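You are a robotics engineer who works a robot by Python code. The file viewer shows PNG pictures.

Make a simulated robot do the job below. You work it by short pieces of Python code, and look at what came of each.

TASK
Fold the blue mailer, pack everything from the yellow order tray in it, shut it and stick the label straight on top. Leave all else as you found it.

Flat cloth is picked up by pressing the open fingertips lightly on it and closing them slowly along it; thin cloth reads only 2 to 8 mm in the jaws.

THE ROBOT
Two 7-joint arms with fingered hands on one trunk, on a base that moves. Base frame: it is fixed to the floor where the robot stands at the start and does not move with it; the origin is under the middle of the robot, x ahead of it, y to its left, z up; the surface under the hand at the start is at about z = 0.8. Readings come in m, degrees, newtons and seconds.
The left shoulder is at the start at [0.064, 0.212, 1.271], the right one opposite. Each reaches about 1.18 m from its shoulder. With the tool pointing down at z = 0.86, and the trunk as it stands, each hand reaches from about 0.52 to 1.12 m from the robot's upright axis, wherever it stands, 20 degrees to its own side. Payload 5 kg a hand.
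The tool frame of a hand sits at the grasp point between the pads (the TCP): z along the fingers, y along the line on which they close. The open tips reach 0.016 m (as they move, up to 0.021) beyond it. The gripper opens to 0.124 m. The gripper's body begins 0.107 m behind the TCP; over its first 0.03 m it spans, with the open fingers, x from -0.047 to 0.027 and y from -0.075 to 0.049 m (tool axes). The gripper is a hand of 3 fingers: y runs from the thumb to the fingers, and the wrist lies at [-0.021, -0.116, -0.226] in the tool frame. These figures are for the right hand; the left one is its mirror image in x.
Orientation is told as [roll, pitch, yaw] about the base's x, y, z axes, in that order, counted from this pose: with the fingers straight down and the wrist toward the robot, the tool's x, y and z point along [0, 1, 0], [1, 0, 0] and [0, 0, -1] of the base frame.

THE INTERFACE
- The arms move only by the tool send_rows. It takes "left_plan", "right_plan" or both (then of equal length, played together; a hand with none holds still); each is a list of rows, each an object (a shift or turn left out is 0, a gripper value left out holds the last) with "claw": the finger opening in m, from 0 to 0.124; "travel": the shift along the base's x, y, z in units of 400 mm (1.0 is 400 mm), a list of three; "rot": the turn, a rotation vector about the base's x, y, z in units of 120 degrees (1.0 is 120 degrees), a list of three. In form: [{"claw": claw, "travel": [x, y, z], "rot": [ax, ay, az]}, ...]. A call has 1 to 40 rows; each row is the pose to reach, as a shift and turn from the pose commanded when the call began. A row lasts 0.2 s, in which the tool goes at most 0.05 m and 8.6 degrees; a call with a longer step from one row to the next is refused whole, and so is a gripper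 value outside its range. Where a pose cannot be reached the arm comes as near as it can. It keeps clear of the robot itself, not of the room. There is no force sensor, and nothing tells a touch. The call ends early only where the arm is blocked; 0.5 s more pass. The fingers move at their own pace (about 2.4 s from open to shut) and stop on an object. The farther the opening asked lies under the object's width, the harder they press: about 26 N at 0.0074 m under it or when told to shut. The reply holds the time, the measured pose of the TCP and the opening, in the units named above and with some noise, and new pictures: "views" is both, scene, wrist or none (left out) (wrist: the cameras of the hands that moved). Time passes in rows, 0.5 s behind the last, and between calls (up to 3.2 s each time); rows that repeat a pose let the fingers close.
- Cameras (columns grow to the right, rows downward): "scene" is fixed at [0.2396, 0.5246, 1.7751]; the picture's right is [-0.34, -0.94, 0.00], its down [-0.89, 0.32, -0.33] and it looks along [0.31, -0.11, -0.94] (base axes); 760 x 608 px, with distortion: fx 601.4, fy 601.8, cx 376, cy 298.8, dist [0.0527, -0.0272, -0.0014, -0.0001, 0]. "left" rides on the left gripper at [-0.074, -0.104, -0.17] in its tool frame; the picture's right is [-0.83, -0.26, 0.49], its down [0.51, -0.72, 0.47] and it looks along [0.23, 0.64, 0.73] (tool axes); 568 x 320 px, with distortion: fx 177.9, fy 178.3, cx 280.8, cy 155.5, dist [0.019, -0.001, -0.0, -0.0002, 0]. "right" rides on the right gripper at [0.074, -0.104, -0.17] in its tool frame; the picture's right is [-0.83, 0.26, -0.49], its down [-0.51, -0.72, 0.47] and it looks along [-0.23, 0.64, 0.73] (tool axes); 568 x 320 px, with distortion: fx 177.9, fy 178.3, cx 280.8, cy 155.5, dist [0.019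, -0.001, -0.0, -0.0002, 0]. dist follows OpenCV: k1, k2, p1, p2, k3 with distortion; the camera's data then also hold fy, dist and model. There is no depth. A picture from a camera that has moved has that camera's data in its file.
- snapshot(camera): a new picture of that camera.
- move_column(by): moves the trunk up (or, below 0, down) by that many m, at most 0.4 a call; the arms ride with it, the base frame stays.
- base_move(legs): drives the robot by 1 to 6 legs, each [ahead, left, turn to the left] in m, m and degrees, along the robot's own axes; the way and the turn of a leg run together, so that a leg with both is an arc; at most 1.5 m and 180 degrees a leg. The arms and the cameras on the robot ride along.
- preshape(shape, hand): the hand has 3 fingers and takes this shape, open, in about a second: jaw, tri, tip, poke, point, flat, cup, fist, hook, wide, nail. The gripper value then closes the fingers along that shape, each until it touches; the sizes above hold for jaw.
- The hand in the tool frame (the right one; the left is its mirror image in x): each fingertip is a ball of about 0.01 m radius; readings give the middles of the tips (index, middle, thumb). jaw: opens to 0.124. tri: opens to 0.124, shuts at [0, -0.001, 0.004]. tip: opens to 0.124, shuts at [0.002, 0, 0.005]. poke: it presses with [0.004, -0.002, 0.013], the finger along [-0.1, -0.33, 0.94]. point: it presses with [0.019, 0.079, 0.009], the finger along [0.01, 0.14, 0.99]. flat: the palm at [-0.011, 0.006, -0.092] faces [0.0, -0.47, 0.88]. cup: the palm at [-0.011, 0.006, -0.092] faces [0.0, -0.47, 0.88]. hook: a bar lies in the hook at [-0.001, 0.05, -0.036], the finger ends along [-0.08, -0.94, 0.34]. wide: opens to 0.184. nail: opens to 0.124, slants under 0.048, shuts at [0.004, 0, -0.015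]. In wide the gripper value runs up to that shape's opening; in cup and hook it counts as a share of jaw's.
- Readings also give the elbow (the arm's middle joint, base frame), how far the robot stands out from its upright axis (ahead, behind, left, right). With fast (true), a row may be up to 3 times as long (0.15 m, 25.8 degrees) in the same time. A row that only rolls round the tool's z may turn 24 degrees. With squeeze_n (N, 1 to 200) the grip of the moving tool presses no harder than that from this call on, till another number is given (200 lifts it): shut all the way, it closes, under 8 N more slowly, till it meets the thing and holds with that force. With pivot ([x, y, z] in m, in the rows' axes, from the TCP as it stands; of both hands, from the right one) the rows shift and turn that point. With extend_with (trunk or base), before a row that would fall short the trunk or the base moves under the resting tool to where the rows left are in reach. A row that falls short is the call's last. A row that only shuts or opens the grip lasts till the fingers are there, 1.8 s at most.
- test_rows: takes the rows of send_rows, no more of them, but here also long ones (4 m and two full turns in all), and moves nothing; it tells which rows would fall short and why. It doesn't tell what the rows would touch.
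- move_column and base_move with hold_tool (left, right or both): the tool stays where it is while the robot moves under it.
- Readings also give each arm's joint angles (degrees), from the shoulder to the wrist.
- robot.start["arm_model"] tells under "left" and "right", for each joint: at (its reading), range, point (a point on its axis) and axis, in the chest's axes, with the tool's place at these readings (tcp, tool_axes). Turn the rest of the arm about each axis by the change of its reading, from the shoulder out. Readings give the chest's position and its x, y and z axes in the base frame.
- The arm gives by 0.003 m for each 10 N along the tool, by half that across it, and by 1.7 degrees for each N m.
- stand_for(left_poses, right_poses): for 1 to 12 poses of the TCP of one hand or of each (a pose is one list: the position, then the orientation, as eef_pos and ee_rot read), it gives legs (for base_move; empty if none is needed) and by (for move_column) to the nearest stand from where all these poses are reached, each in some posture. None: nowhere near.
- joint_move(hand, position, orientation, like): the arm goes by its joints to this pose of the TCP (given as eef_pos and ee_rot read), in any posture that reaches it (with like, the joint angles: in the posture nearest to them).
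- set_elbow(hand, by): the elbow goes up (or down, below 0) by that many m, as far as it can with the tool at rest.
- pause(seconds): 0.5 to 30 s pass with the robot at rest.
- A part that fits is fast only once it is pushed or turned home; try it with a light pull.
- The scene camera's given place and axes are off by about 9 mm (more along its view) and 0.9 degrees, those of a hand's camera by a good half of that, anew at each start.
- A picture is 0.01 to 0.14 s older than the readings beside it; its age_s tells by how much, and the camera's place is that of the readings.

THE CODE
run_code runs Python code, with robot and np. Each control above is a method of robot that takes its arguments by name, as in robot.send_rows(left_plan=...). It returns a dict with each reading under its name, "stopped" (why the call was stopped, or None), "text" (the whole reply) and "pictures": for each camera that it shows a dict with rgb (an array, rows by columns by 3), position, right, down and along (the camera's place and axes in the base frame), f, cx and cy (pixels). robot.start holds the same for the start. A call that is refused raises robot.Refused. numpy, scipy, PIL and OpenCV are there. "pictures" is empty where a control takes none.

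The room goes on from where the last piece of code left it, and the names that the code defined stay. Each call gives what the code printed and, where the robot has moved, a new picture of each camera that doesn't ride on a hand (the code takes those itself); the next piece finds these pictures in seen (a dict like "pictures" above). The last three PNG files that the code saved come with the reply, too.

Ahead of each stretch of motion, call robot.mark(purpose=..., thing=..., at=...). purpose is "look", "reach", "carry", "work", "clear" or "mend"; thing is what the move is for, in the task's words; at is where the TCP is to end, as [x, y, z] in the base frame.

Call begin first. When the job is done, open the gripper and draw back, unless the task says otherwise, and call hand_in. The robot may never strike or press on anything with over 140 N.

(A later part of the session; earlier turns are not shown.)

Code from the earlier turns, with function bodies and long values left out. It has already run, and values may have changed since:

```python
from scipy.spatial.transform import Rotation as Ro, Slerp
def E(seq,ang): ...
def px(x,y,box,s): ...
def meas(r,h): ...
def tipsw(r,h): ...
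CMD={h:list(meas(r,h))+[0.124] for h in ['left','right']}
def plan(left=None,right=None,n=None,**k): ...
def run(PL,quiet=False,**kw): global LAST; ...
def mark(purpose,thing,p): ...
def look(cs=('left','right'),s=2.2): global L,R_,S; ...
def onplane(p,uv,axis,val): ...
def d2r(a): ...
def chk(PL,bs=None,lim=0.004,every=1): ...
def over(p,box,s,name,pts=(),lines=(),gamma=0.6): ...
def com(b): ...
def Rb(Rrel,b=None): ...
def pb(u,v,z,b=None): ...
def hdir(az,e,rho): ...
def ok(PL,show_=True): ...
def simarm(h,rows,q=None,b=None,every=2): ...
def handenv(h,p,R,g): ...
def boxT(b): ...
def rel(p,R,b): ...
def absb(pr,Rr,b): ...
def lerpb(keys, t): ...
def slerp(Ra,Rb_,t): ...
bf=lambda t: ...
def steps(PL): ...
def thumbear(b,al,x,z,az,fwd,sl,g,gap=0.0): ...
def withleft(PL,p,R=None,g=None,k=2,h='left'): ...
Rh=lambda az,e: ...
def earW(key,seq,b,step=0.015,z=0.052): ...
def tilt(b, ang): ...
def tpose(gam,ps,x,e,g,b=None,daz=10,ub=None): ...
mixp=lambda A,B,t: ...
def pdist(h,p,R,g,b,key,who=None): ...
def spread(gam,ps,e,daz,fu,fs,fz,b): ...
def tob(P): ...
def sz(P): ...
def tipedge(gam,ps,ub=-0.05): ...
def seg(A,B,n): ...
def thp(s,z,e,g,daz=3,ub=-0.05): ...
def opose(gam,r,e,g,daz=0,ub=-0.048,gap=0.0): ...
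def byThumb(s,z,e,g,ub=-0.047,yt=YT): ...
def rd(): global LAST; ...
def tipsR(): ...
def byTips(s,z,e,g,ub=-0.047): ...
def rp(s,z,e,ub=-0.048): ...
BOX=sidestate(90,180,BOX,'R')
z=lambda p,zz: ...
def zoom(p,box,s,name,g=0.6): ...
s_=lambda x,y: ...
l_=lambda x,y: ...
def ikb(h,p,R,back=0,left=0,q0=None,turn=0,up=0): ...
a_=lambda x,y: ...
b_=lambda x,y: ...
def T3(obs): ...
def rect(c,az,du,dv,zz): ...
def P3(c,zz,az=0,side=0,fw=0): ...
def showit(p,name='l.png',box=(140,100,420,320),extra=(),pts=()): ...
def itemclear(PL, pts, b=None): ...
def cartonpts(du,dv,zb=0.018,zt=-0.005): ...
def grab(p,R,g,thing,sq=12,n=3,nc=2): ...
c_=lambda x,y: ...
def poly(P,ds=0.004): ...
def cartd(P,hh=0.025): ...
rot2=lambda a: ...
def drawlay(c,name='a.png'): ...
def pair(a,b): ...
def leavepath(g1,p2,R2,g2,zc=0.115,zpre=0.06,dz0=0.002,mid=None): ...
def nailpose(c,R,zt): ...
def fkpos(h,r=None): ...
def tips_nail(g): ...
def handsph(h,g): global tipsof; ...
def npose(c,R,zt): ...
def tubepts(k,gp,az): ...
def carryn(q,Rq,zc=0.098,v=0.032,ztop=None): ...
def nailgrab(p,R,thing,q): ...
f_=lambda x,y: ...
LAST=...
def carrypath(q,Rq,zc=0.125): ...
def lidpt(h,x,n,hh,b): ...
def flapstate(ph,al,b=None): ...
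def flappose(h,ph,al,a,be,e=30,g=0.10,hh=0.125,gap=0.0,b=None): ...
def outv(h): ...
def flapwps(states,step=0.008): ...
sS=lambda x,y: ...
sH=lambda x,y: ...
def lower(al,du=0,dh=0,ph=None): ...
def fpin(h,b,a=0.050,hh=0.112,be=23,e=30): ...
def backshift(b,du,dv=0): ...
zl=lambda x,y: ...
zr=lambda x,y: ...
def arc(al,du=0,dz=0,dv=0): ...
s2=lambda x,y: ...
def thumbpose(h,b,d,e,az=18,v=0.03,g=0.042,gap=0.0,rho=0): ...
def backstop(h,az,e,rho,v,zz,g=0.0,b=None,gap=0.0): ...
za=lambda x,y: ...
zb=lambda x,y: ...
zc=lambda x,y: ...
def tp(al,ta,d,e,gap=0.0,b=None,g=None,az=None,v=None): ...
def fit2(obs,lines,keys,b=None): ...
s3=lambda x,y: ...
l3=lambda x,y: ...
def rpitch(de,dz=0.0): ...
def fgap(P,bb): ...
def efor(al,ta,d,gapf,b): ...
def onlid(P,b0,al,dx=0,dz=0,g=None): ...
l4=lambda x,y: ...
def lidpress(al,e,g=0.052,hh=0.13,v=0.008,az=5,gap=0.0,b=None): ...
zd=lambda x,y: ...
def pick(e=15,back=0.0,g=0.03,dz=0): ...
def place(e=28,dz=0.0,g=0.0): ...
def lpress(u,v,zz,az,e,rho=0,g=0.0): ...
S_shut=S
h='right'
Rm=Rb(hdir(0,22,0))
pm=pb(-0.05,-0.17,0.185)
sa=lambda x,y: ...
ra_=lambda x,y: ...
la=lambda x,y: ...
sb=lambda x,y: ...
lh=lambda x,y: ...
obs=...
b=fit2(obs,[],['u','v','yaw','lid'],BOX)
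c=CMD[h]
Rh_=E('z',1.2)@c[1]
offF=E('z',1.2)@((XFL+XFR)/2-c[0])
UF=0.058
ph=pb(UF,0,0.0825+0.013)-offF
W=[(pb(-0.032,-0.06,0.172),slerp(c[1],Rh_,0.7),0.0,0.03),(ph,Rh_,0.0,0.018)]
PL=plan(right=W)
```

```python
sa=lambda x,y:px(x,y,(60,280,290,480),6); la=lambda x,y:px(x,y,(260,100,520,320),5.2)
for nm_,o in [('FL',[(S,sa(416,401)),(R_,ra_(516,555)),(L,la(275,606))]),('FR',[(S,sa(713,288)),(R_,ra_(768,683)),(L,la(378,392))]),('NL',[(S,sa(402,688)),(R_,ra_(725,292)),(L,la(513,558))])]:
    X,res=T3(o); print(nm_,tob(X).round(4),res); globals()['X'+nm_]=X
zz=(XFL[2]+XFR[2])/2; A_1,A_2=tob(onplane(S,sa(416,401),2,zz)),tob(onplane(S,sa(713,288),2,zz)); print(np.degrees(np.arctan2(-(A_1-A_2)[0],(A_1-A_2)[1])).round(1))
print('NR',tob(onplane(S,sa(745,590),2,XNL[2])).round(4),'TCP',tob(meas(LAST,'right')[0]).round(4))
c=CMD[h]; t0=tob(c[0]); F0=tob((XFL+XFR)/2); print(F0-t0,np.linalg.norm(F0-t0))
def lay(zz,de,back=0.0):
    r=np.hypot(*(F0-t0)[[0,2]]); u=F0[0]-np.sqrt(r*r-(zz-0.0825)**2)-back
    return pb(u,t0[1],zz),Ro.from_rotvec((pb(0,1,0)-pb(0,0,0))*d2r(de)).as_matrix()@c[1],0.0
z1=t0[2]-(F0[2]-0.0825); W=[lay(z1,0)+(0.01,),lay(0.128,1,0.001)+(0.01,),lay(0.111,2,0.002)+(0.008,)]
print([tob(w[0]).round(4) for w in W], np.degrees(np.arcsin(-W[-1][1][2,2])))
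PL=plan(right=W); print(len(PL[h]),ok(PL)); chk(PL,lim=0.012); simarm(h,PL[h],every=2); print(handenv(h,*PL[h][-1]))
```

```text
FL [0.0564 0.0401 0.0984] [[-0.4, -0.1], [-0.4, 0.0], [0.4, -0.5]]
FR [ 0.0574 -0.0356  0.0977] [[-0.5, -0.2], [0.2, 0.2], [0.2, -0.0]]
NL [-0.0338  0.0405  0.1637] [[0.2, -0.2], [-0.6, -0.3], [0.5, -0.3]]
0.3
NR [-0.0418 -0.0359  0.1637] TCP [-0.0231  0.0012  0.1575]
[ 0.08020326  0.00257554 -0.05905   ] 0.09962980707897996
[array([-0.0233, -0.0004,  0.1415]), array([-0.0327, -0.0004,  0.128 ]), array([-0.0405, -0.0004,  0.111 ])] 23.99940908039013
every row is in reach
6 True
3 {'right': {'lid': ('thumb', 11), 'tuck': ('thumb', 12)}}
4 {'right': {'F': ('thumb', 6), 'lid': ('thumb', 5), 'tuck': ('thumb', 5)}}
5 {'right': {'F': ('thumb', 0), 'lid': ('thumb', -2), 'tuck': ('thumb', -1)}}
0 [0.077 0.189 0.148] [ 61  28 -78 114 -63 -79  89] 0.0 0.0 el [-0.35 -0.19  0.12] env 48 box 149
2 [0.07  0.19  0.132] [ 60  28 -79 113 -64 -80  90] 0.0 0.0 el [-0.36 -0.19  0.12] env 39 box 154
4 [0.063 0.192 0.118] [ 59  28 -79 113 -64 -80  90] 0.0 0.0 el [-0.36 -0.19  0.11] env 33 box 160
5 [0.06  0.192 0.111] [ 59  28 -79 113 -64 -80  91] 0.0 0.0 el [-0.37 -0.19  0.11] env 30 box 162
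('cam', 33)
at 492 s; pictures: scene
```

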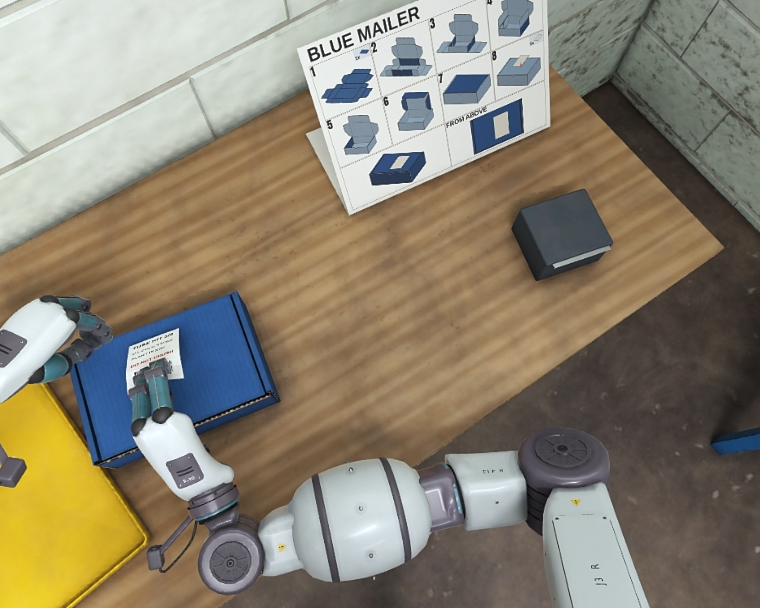

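```python
t0[1]-=0.002
W=[lay(z1,0)+(0.01,),lay(0.128,1,0.001)+(0.01,),lay(0.112,2,0.002)+(0.008,)]
PL=plan(right=W); mark('carry','label',W[-1][0]); run(PL)
look(()); over(R_,(130,120,380,300),5.6,'c.png',gamma=0.6); over(S,(60,280,290,480),6,'a.png',gamma=0.8); over(L,(260,100,520,320),5.2,'b.png',gamma=0.8)
```

```text
["right joints allow a turn about the tool's z of: [150.0, -300.0]"]
t 494.1 stopped None
left pos [0.1628 0.2279 0.1821] err mm [-0.7 -0.8 -0.5] rot err [ 0.2 -0.2 -0.1] w 0.0 q [77.8, 48.2, -55.3, 106.4, 66.5, -46.5, 2.3] elbow [-0.17  0.74  0.29]
   tips [[0.158, 0.2165, 0.1802], [0.1766, 0.2343, 0.1799], [0.1601, 0.231, 0.178]]
right pos [0.0606 0.1905 0.1115] err mm [ 0.7  0.4 -0.5] rot err [-0.5 -0.   0. ] w 0.0 q [59.2, 28.1, -79.8, 113.0, -63.9, -80.2, 90.3] elbow [-0.37 -0.19  0.11]
   tips [[0.0688, 0.1971, 0.1162], [0.0648, 0.1746, 0.115], [0.0601, 0.1908, 0.1028]]
at 494 s; pictures: scene, c.png, a.png, b.png
```

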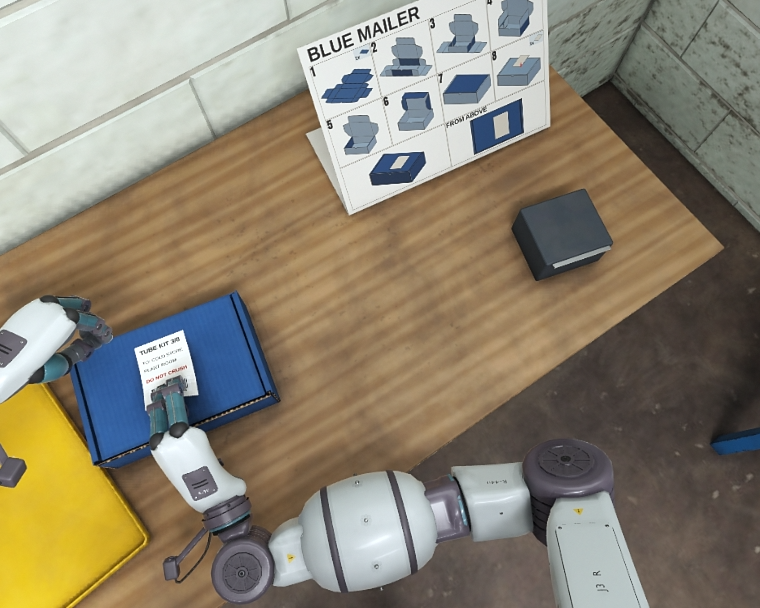

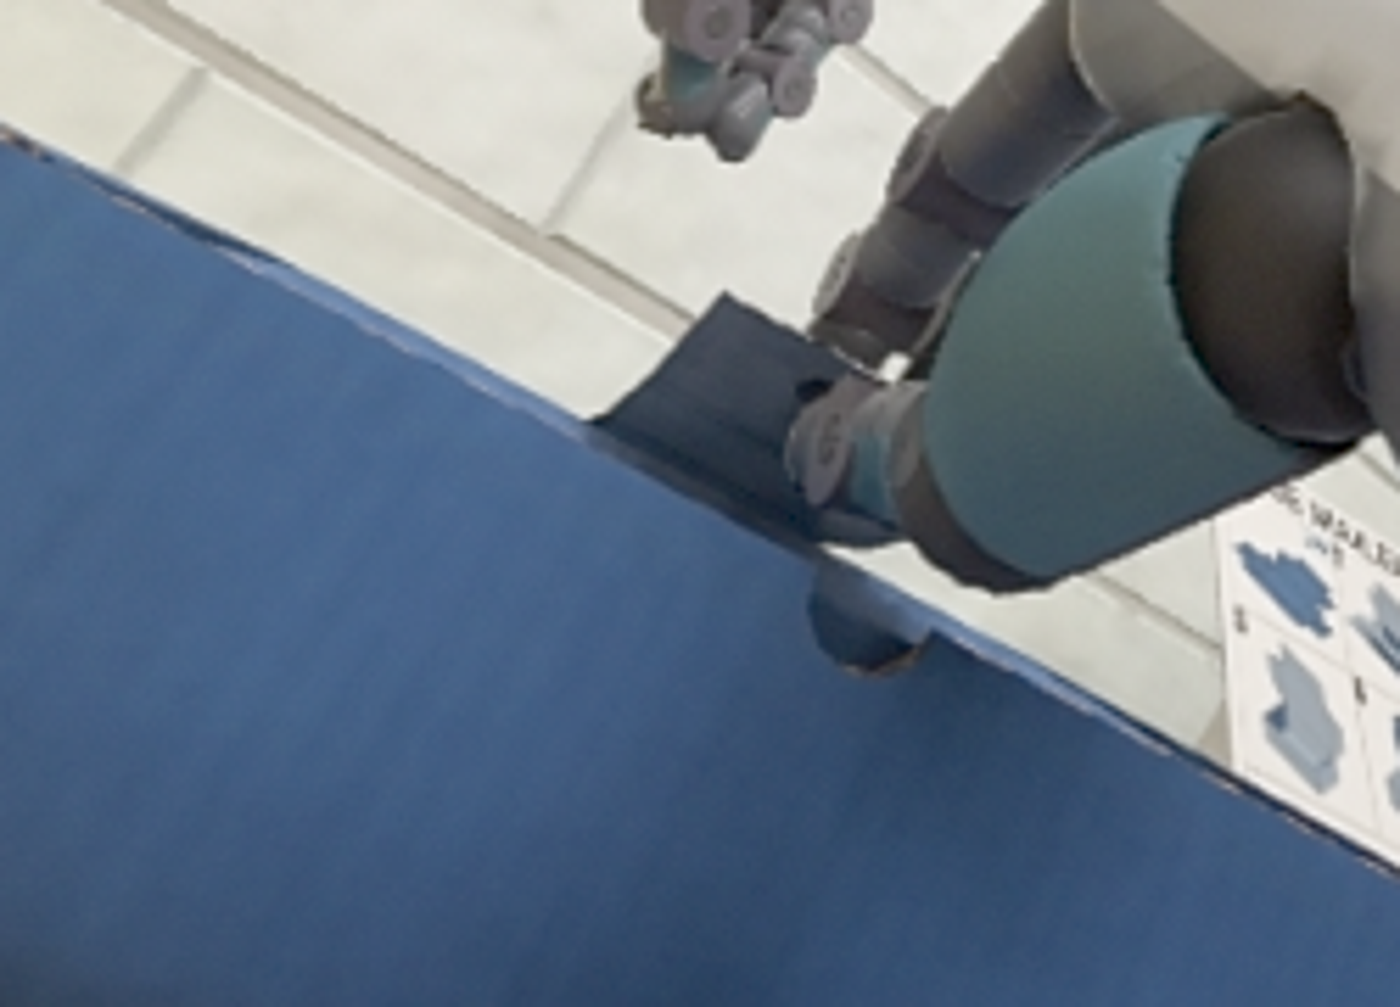

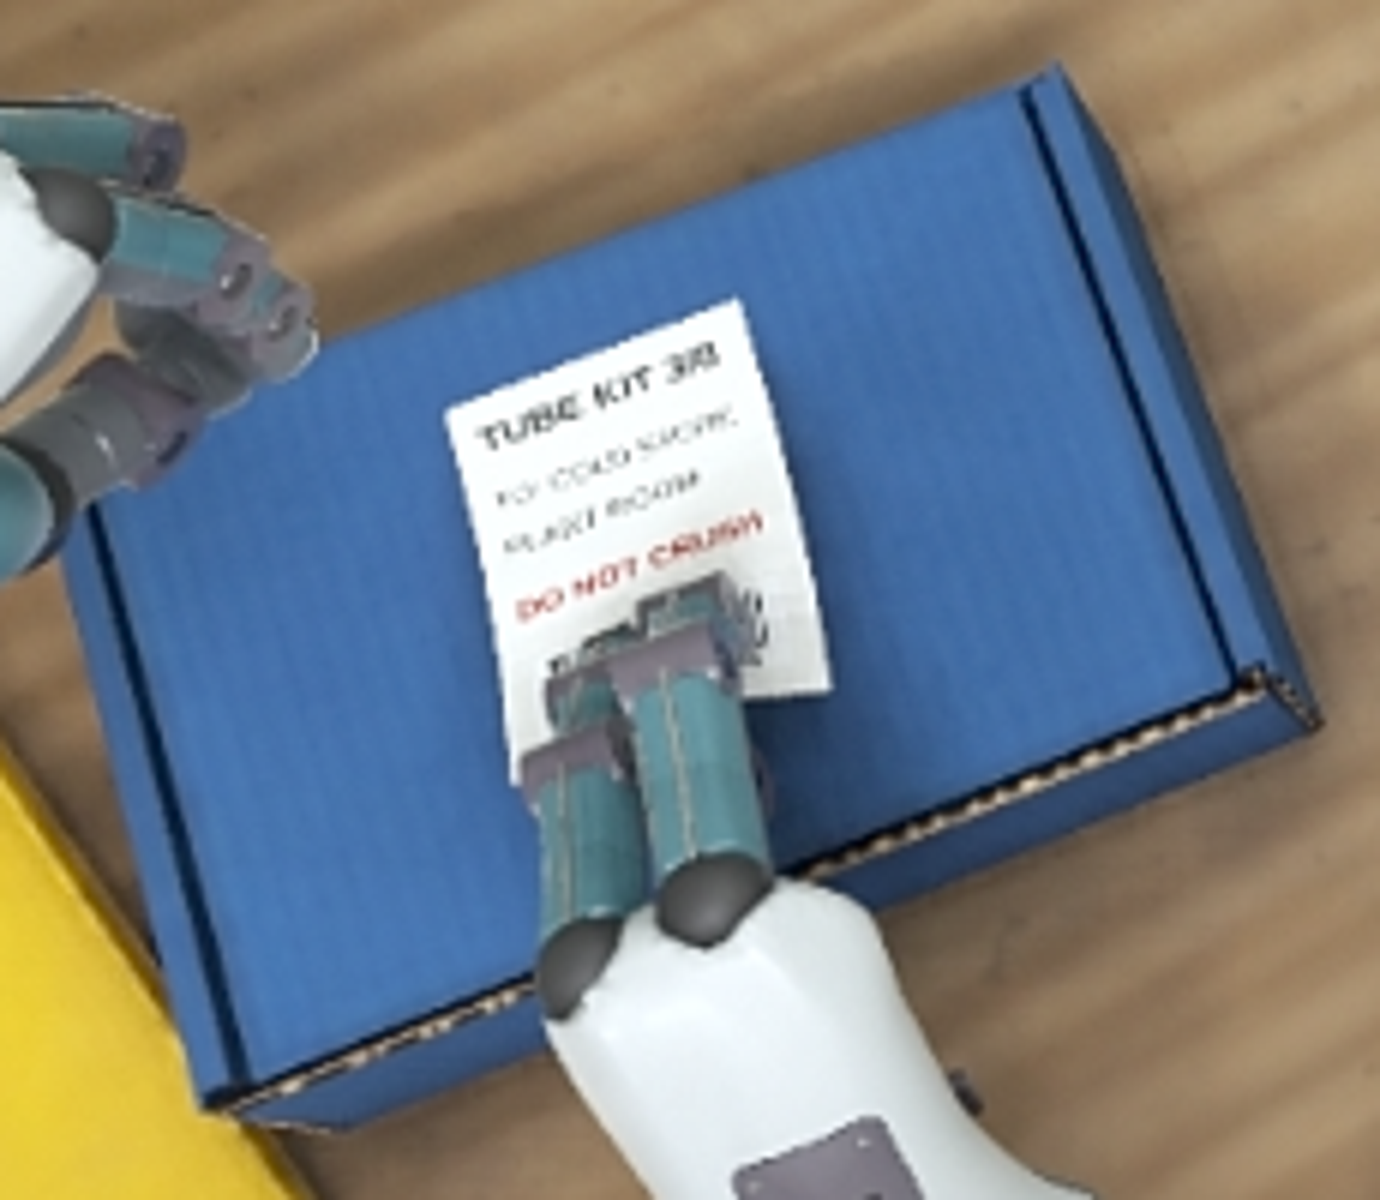

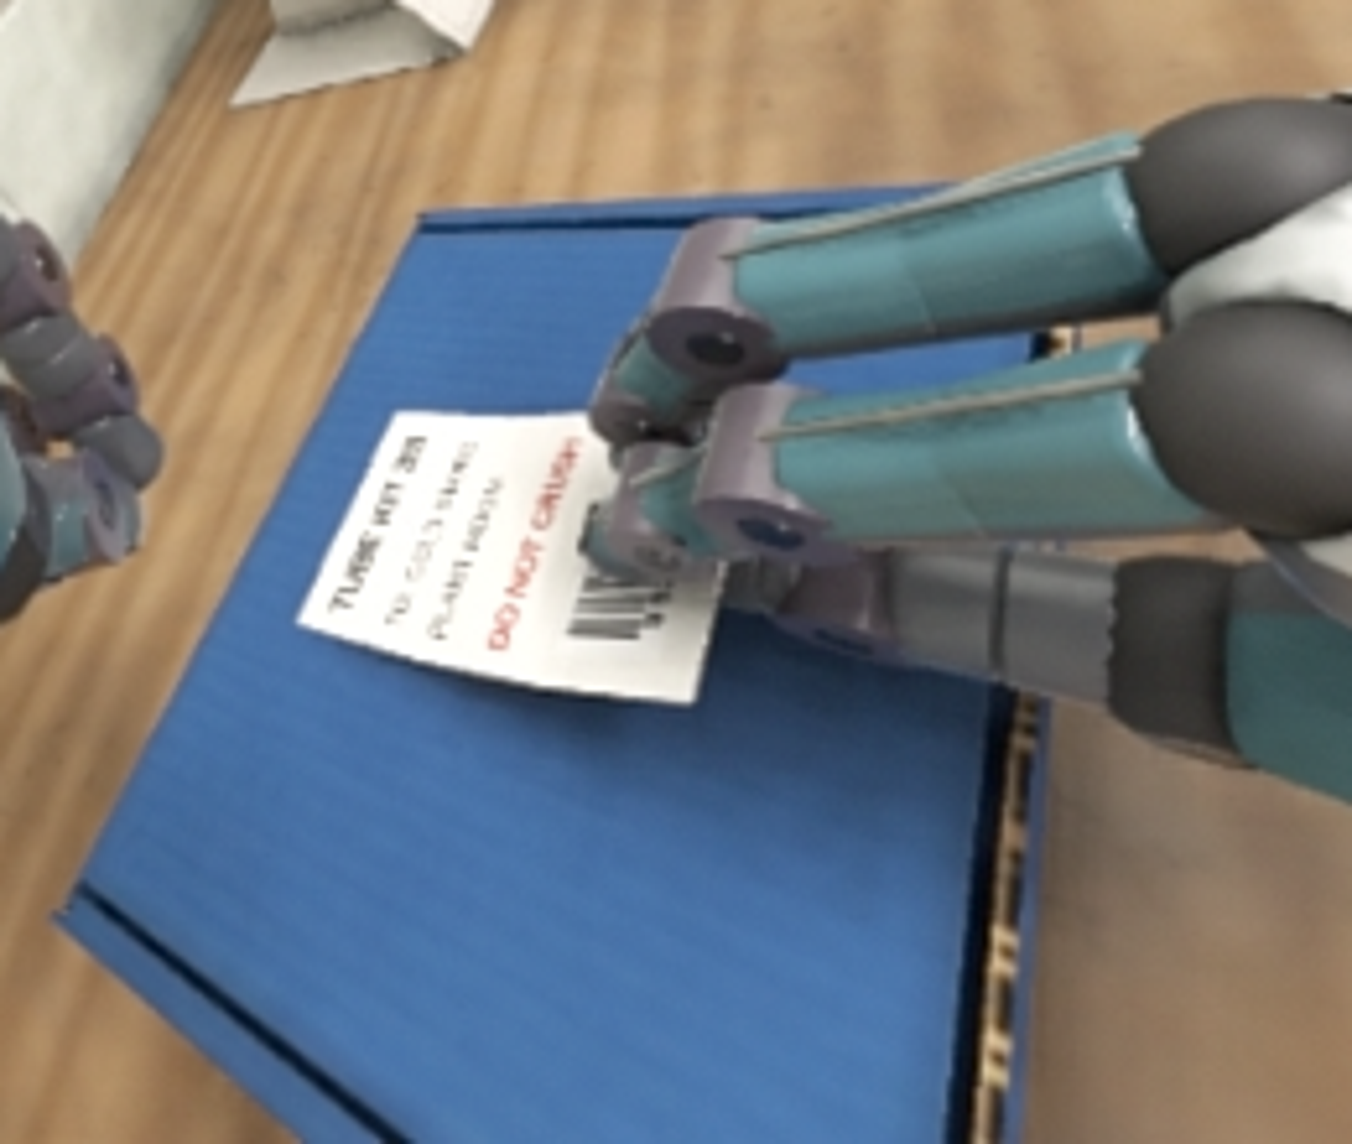

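```python
def lblrep(p,pts,zz=0.0825):
    Q=np.array([tob(onplane(p,uv,2,zz)) for uv in pts]); print(Q[:,:2].round(4).tolist(),'yaw far',np.degrees(np.arctan2(-(Q[0]-Q[1])[0],(Q[0]-Q[1])[1])).round(1)); return Q
lblrep(S,[sa(444,411),sa(738,298)]); lblrep(L,[la(296,623),la(395,411)]); lblrep(S,[sa(330,343),sa(1018,90)]); lblrep(L,[la(95,868),la(412,235)])
pL,RL=meas(LAST,'left'); T=tipsw(LAST,'left'); cen=T.mean(0)-pL; low=T[:,2].min()-pL[2]; print(cen,low)
RLc=CMD['left'][1]
def lp(u,v,dz,zl=0.0825): 
    p=pb(u,v,0)-cen; p[2]=zl+0.012-low+dz; return p,RLc,0.0
W=[lp(0.044,0.012,0.03)+(0.03,),lp(0.043,0.0,0.006)+(0.015,),lp(0.043,0.0,-0.003)+(0.005,)]
PL=plan(left=W); print(len(PL['left']),ok(PL)); chk(PL,lim=0.004)
```

```text
[[0.0573, 0.0384], [0.0579, -0.0382]] yaw far 0.5
[[0.0595, 0.0387], [0.0601, -0.0389]] yaw far 0.5
[[0.0857, 0.0603], [0.085, -0.1218]] yaw far -0.2
[[0.0843, 0.121], [0.088, -0.121]] yaw far 0.9
[ 0.00213621 -0.00066642 -0.00276048] -0.0041392796787982356
every row is in reach
6 True
3 {'left': {'hand': ('thumb', 'index', 25)}}
4 {'left': {'lid': ('thumb', 1), 'hand': ('thumb', 'index', 23)}}
5 {'left': {'lid': ('thumb', -4), 'hand': ('thumb', 'index', 22)}}
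at 494 s; pictures: scene
```

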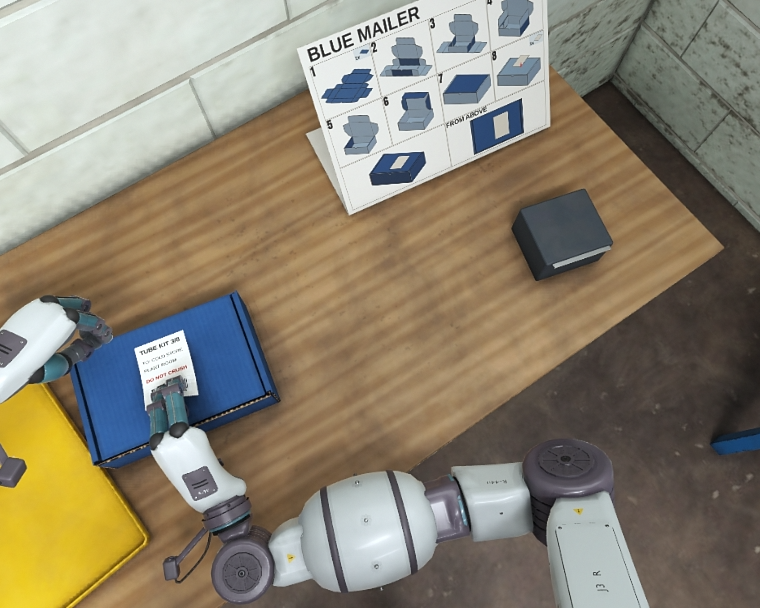

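```python
mark('work','label',W[-1][0]); run(PL)
look(()); over(R_,(130,120,380,300),5.6,'c.png',gamma=0.6); over(S,(60,280,290,480),6,'a.png',gamma=0.8); over(L,(240,100,500,320),5.2,'b.png',gamma=0.8)
```

```text
["left joints allow a turn about the tool's z of: [180.0, -90.0]"]
t 495.8 stopped None
left pos [0.1395 0.1759 0.0992] err mm [-0.2 -0.5  3.6] rot err [-0.  -0.3 -0.1] w 0.0 q [71.9, 42.7, -57.6, 105.4, 55.2, -43.2, 7.0] elbow [-0.18  0.71  0.23]
   tips [[0.1352, 0.1646, 0.0966], [0.1533, 0.1822, 0.097], [0.1382, 0.1788, 0.0966]]
right pos [0.0605 0.1905 0.1112] err mm [ 0.6  0.4 -0.8] rot err [-0.6 -0.  -0. ] w 0.0 q [59.2, 28.0, -79.9, 112.9, -63.9, -80.1, 90.3] elbow [-0.37 -0.19  0.11]
   tips [[0.0687, 0.1971, 0.1159], [0.0647, 0.1747, 0.1147], [0.06, 0.1909, 0.1025]]
at 496 s; pictures: scene, c.png, a.png, b.png
```

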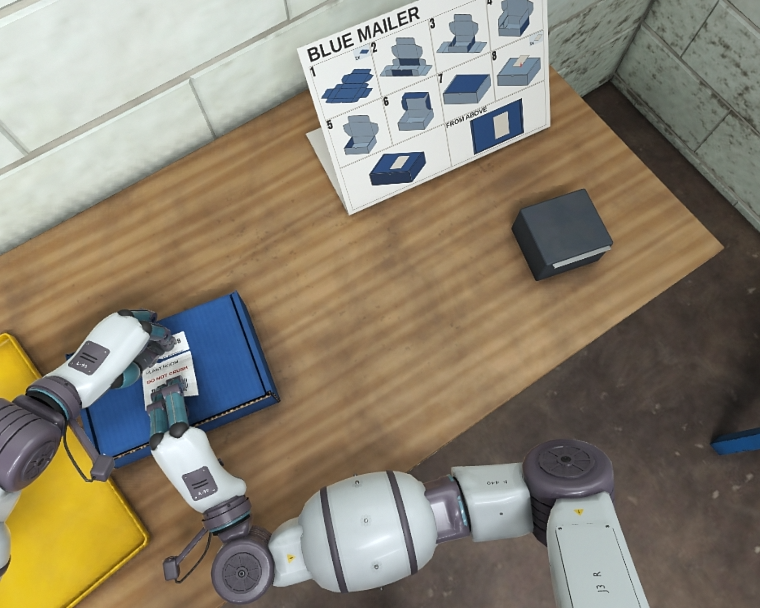

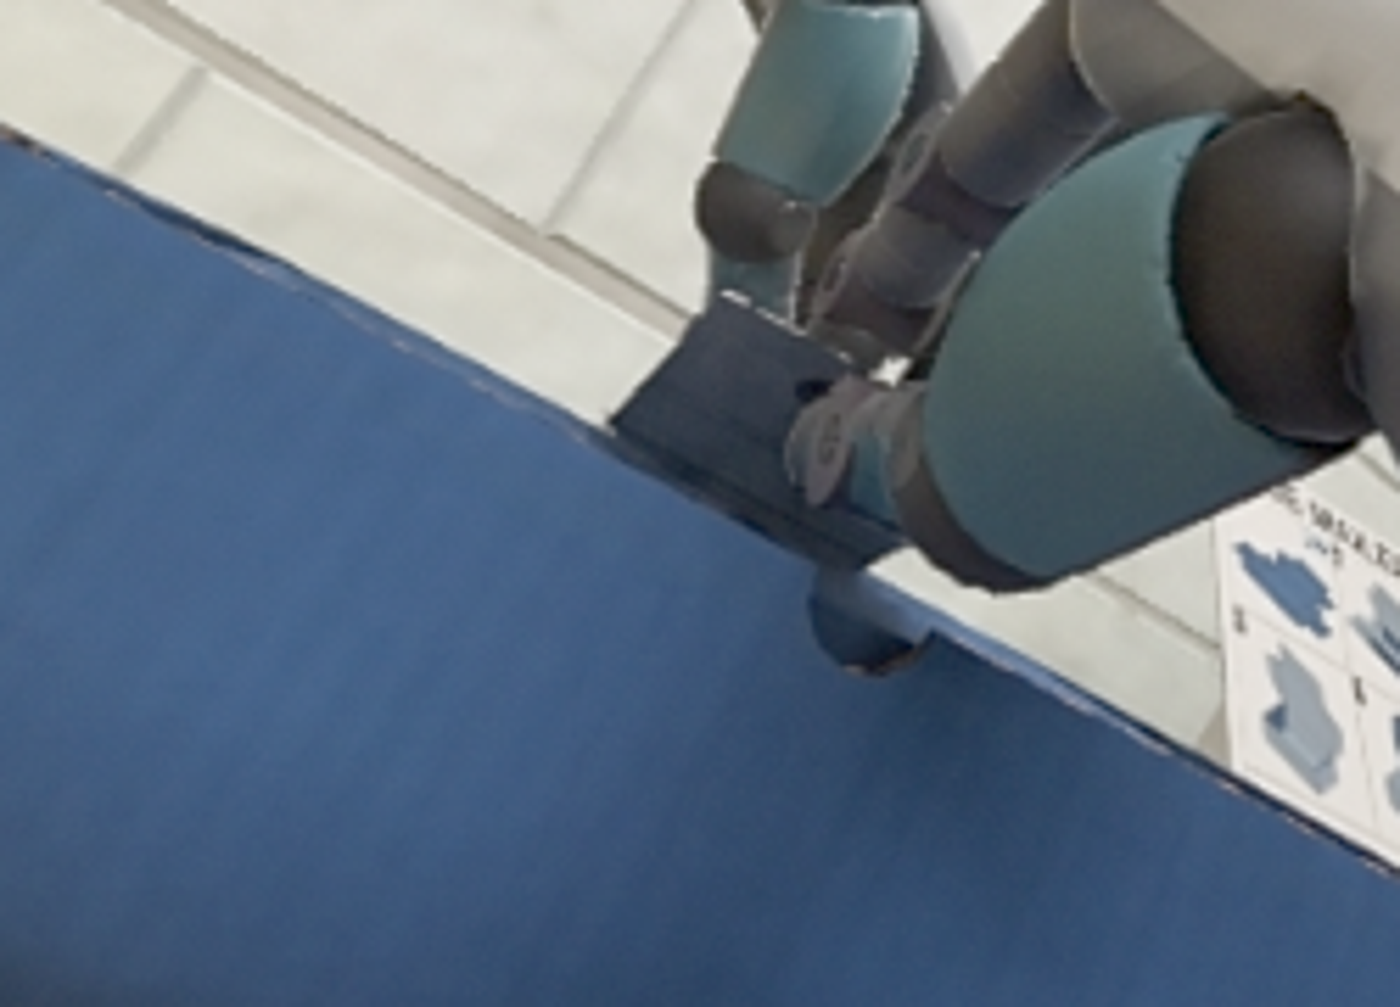

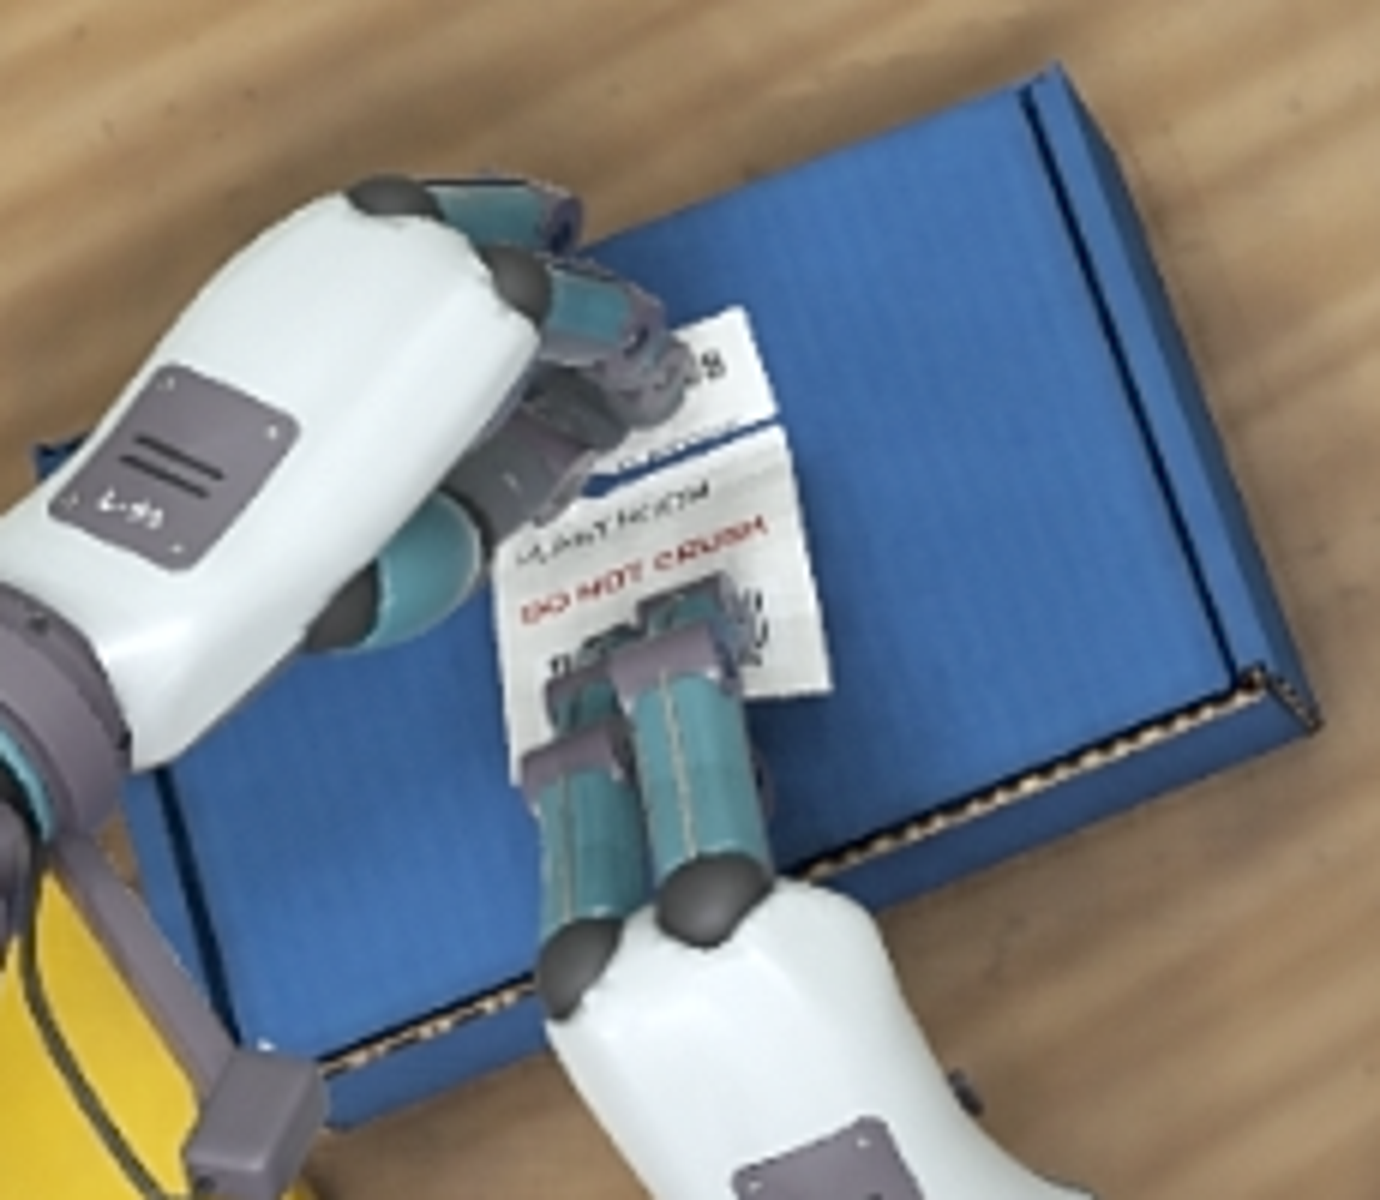

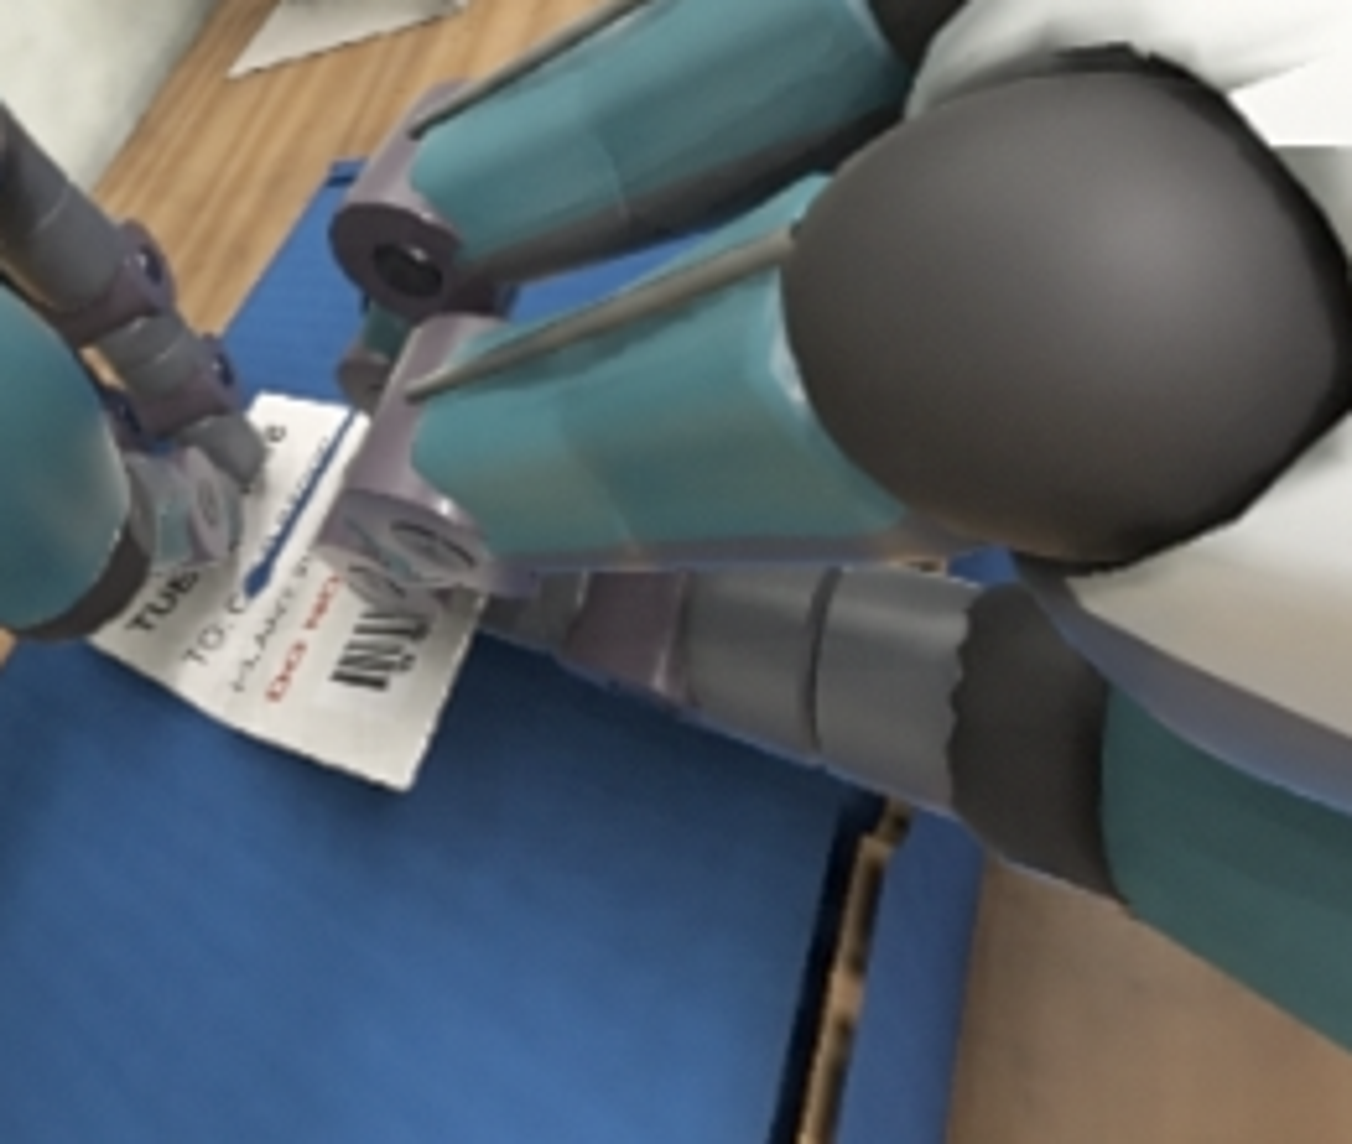

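```python
h='right'; c=CMD[h]; t=tob(c[0])
W=[(pb(t[0],t[1],t[2]+0.003),c[1],0.012,0.01),(pb(t[0]-0.002,t[1],t[2]+0.006),c[1],0.022,0.01),(pb(t[0]-0.04,t[1]-0.004,t[2]+0.008),c[1],0.026,0.015),(pb(t[0]-0.07,t[1]-0.06,t[2]+0.04),c[1],0.04,0.03),(pb(t[0]-0.08,t[1]-0.22,t[2]+0.10),c[1],0.06,0.04)]
PL=plan(right=W); print(len(PL[h]),ok(PL)); chk(PL,lim=0.004); simarm(h,PL[h],every=3)
```

```text
every row is in reach
12 True
0 {'right': {'F': ('thumb', -1), 'lid': ('thumb', -2), 'tuck': ('thumb', -2), 'hand': ('index', 'thumb', 19)}}
1 {'right': {'F': ('thumb', -2), 'lid': ('thumb', -3), 'tuck': ('thumb', -3), 'hand': ('index', 'thumb', 16)}}
2 {'right': {'F': ('thumb', -2), 'lid': ('thumb', -1), 'tuck': ('thumb', -1), 'hand': ('index', 'thumb', 24)}}
3 {'right': {'F': ('thumb', 1), 'lid': ('thumb', 1), 'tuck': ('thumb', 1)}}
0 [0.06  0.19  0.114] [ 59  28 -80 113 -64 -80  90] 0.0 0.0 el [-0.36 -0.19  0.11] env 33 box 162
3 [0.033 0.193 0.119] [ 58  29 -80 117 -65 -82  89] 0.0 0.0 el [-0.38 -0.2   0.11] env 43 box 184
6 [-0.013  0.154  0.146] [ 56  35 -81 126 -65 -84  87] 0.0 0.0 el [-0.41 -0.24  0.13] env 85 box 227
9 [-0.044  0.059  0.186] [ 56  50 -78 135 -62 -82  91] 0.0 0.0 el [-0.46 -0.33  0.19] env 147 box 281
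11 [-0.063 -0.009  0.212] [ 57  61 -76 140 -60 -79  97] 0.0 0.0 el [-0.51 -0.38  0.25] env 193 box 328
at 496 s; pictures: scene
```

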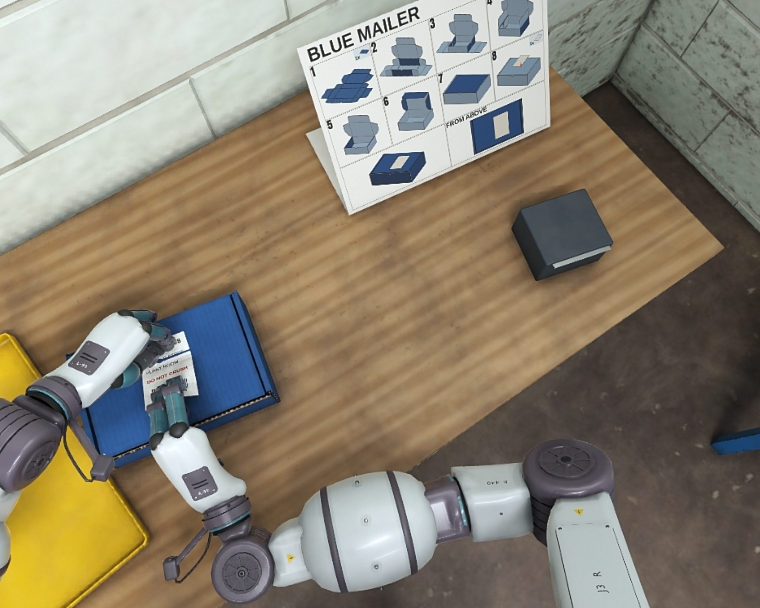

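```python
W=[(pb(t[0]+0.001,t[1],t[2]+0.0025),c[1],0.007,0.0025),(pb(t[0],t[1],t[2]+0.007),c[1],0.013,0.0045),(pb(t[0]-0.04,t[1]-0.003,t[2]+0.010),c[1],0.015,0.014),(pb(t[0]-0.065,t[1]-0.06,t[2]+0.04),c[1],0.035,0.03),(pb(t[0]-0.05,t[1]-0.26,t[2]+0.09),c[1],0.08,0.04)]
PL=plan(right=W); print(len(PL[h]),ok(PL)); simarm(h,PL[h],every=6)
mark('clear','label',W[-1][0]); run(PL)
look(()); over(S,(60,280,290,480),6,'a.png',gamma=0.8); over(L,(240,100,500,320),5.2,'b.png',gamma=0.8); over(R_,(0,80,330,320),4.2,'c.png',gamma=0.7)
```

```text
every row is in reach
13 True
0 [0.061 0.19  0.114] [ 59  28 -80 113 -64 -80  90] 0.0 0.0 el [-0.36 -0.19  0.11] env 33 box 161
6 [-0.007  0.157  0.144] [ 57  35 -80 125 -65 -83  87] 0.0 0.0 el [-0.4  -0.24  0.12] env 80 box 221
12 [-0.041 -0.054  0.202] [ 57  66 -75 136 -59 -75 104] 0.0 0.0 el [-0.52 -0.4   0.28] env 186 box 328
["right joints allow a turn about the tool's z of: [170.0, -80.0]"]
t 499.6 stopped None
left pos [0.1386 0.1752 0.1002] err mm [-1.1 -1.2  4.6] rot err [-0.1 -0.3 -0.1] w 0.0 q [71.7, 42.6, -57.7, 105.3, 55.1, -43.0, 7.0] elbow [-0.18  0.71  0.23]
   tips [[0.1345, 0.164, 0.0976], [0.1524, 0.1815, 0.098], [0.1372, 0.1765, 0.0972]]
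right pos [-0.042  -0.0548  0.2007] err mm [-0.5 -0.3 -1.3] rot err [-0.6  0.  -0.2] w 0.0798 q [56.7, 65.5, -74.3, 135.9, -59.4, -74.3, 103.3] elbow [-0.53 -0.4   0.28]
   tips [[-0.0152, -0.0501, 0.2439], [-0.0208, -0.0741, 0.2444], [-0.0606, -0.0515, 0.1514]]
at 500 s; pictures: scene, a.png, b.png, c.png
```

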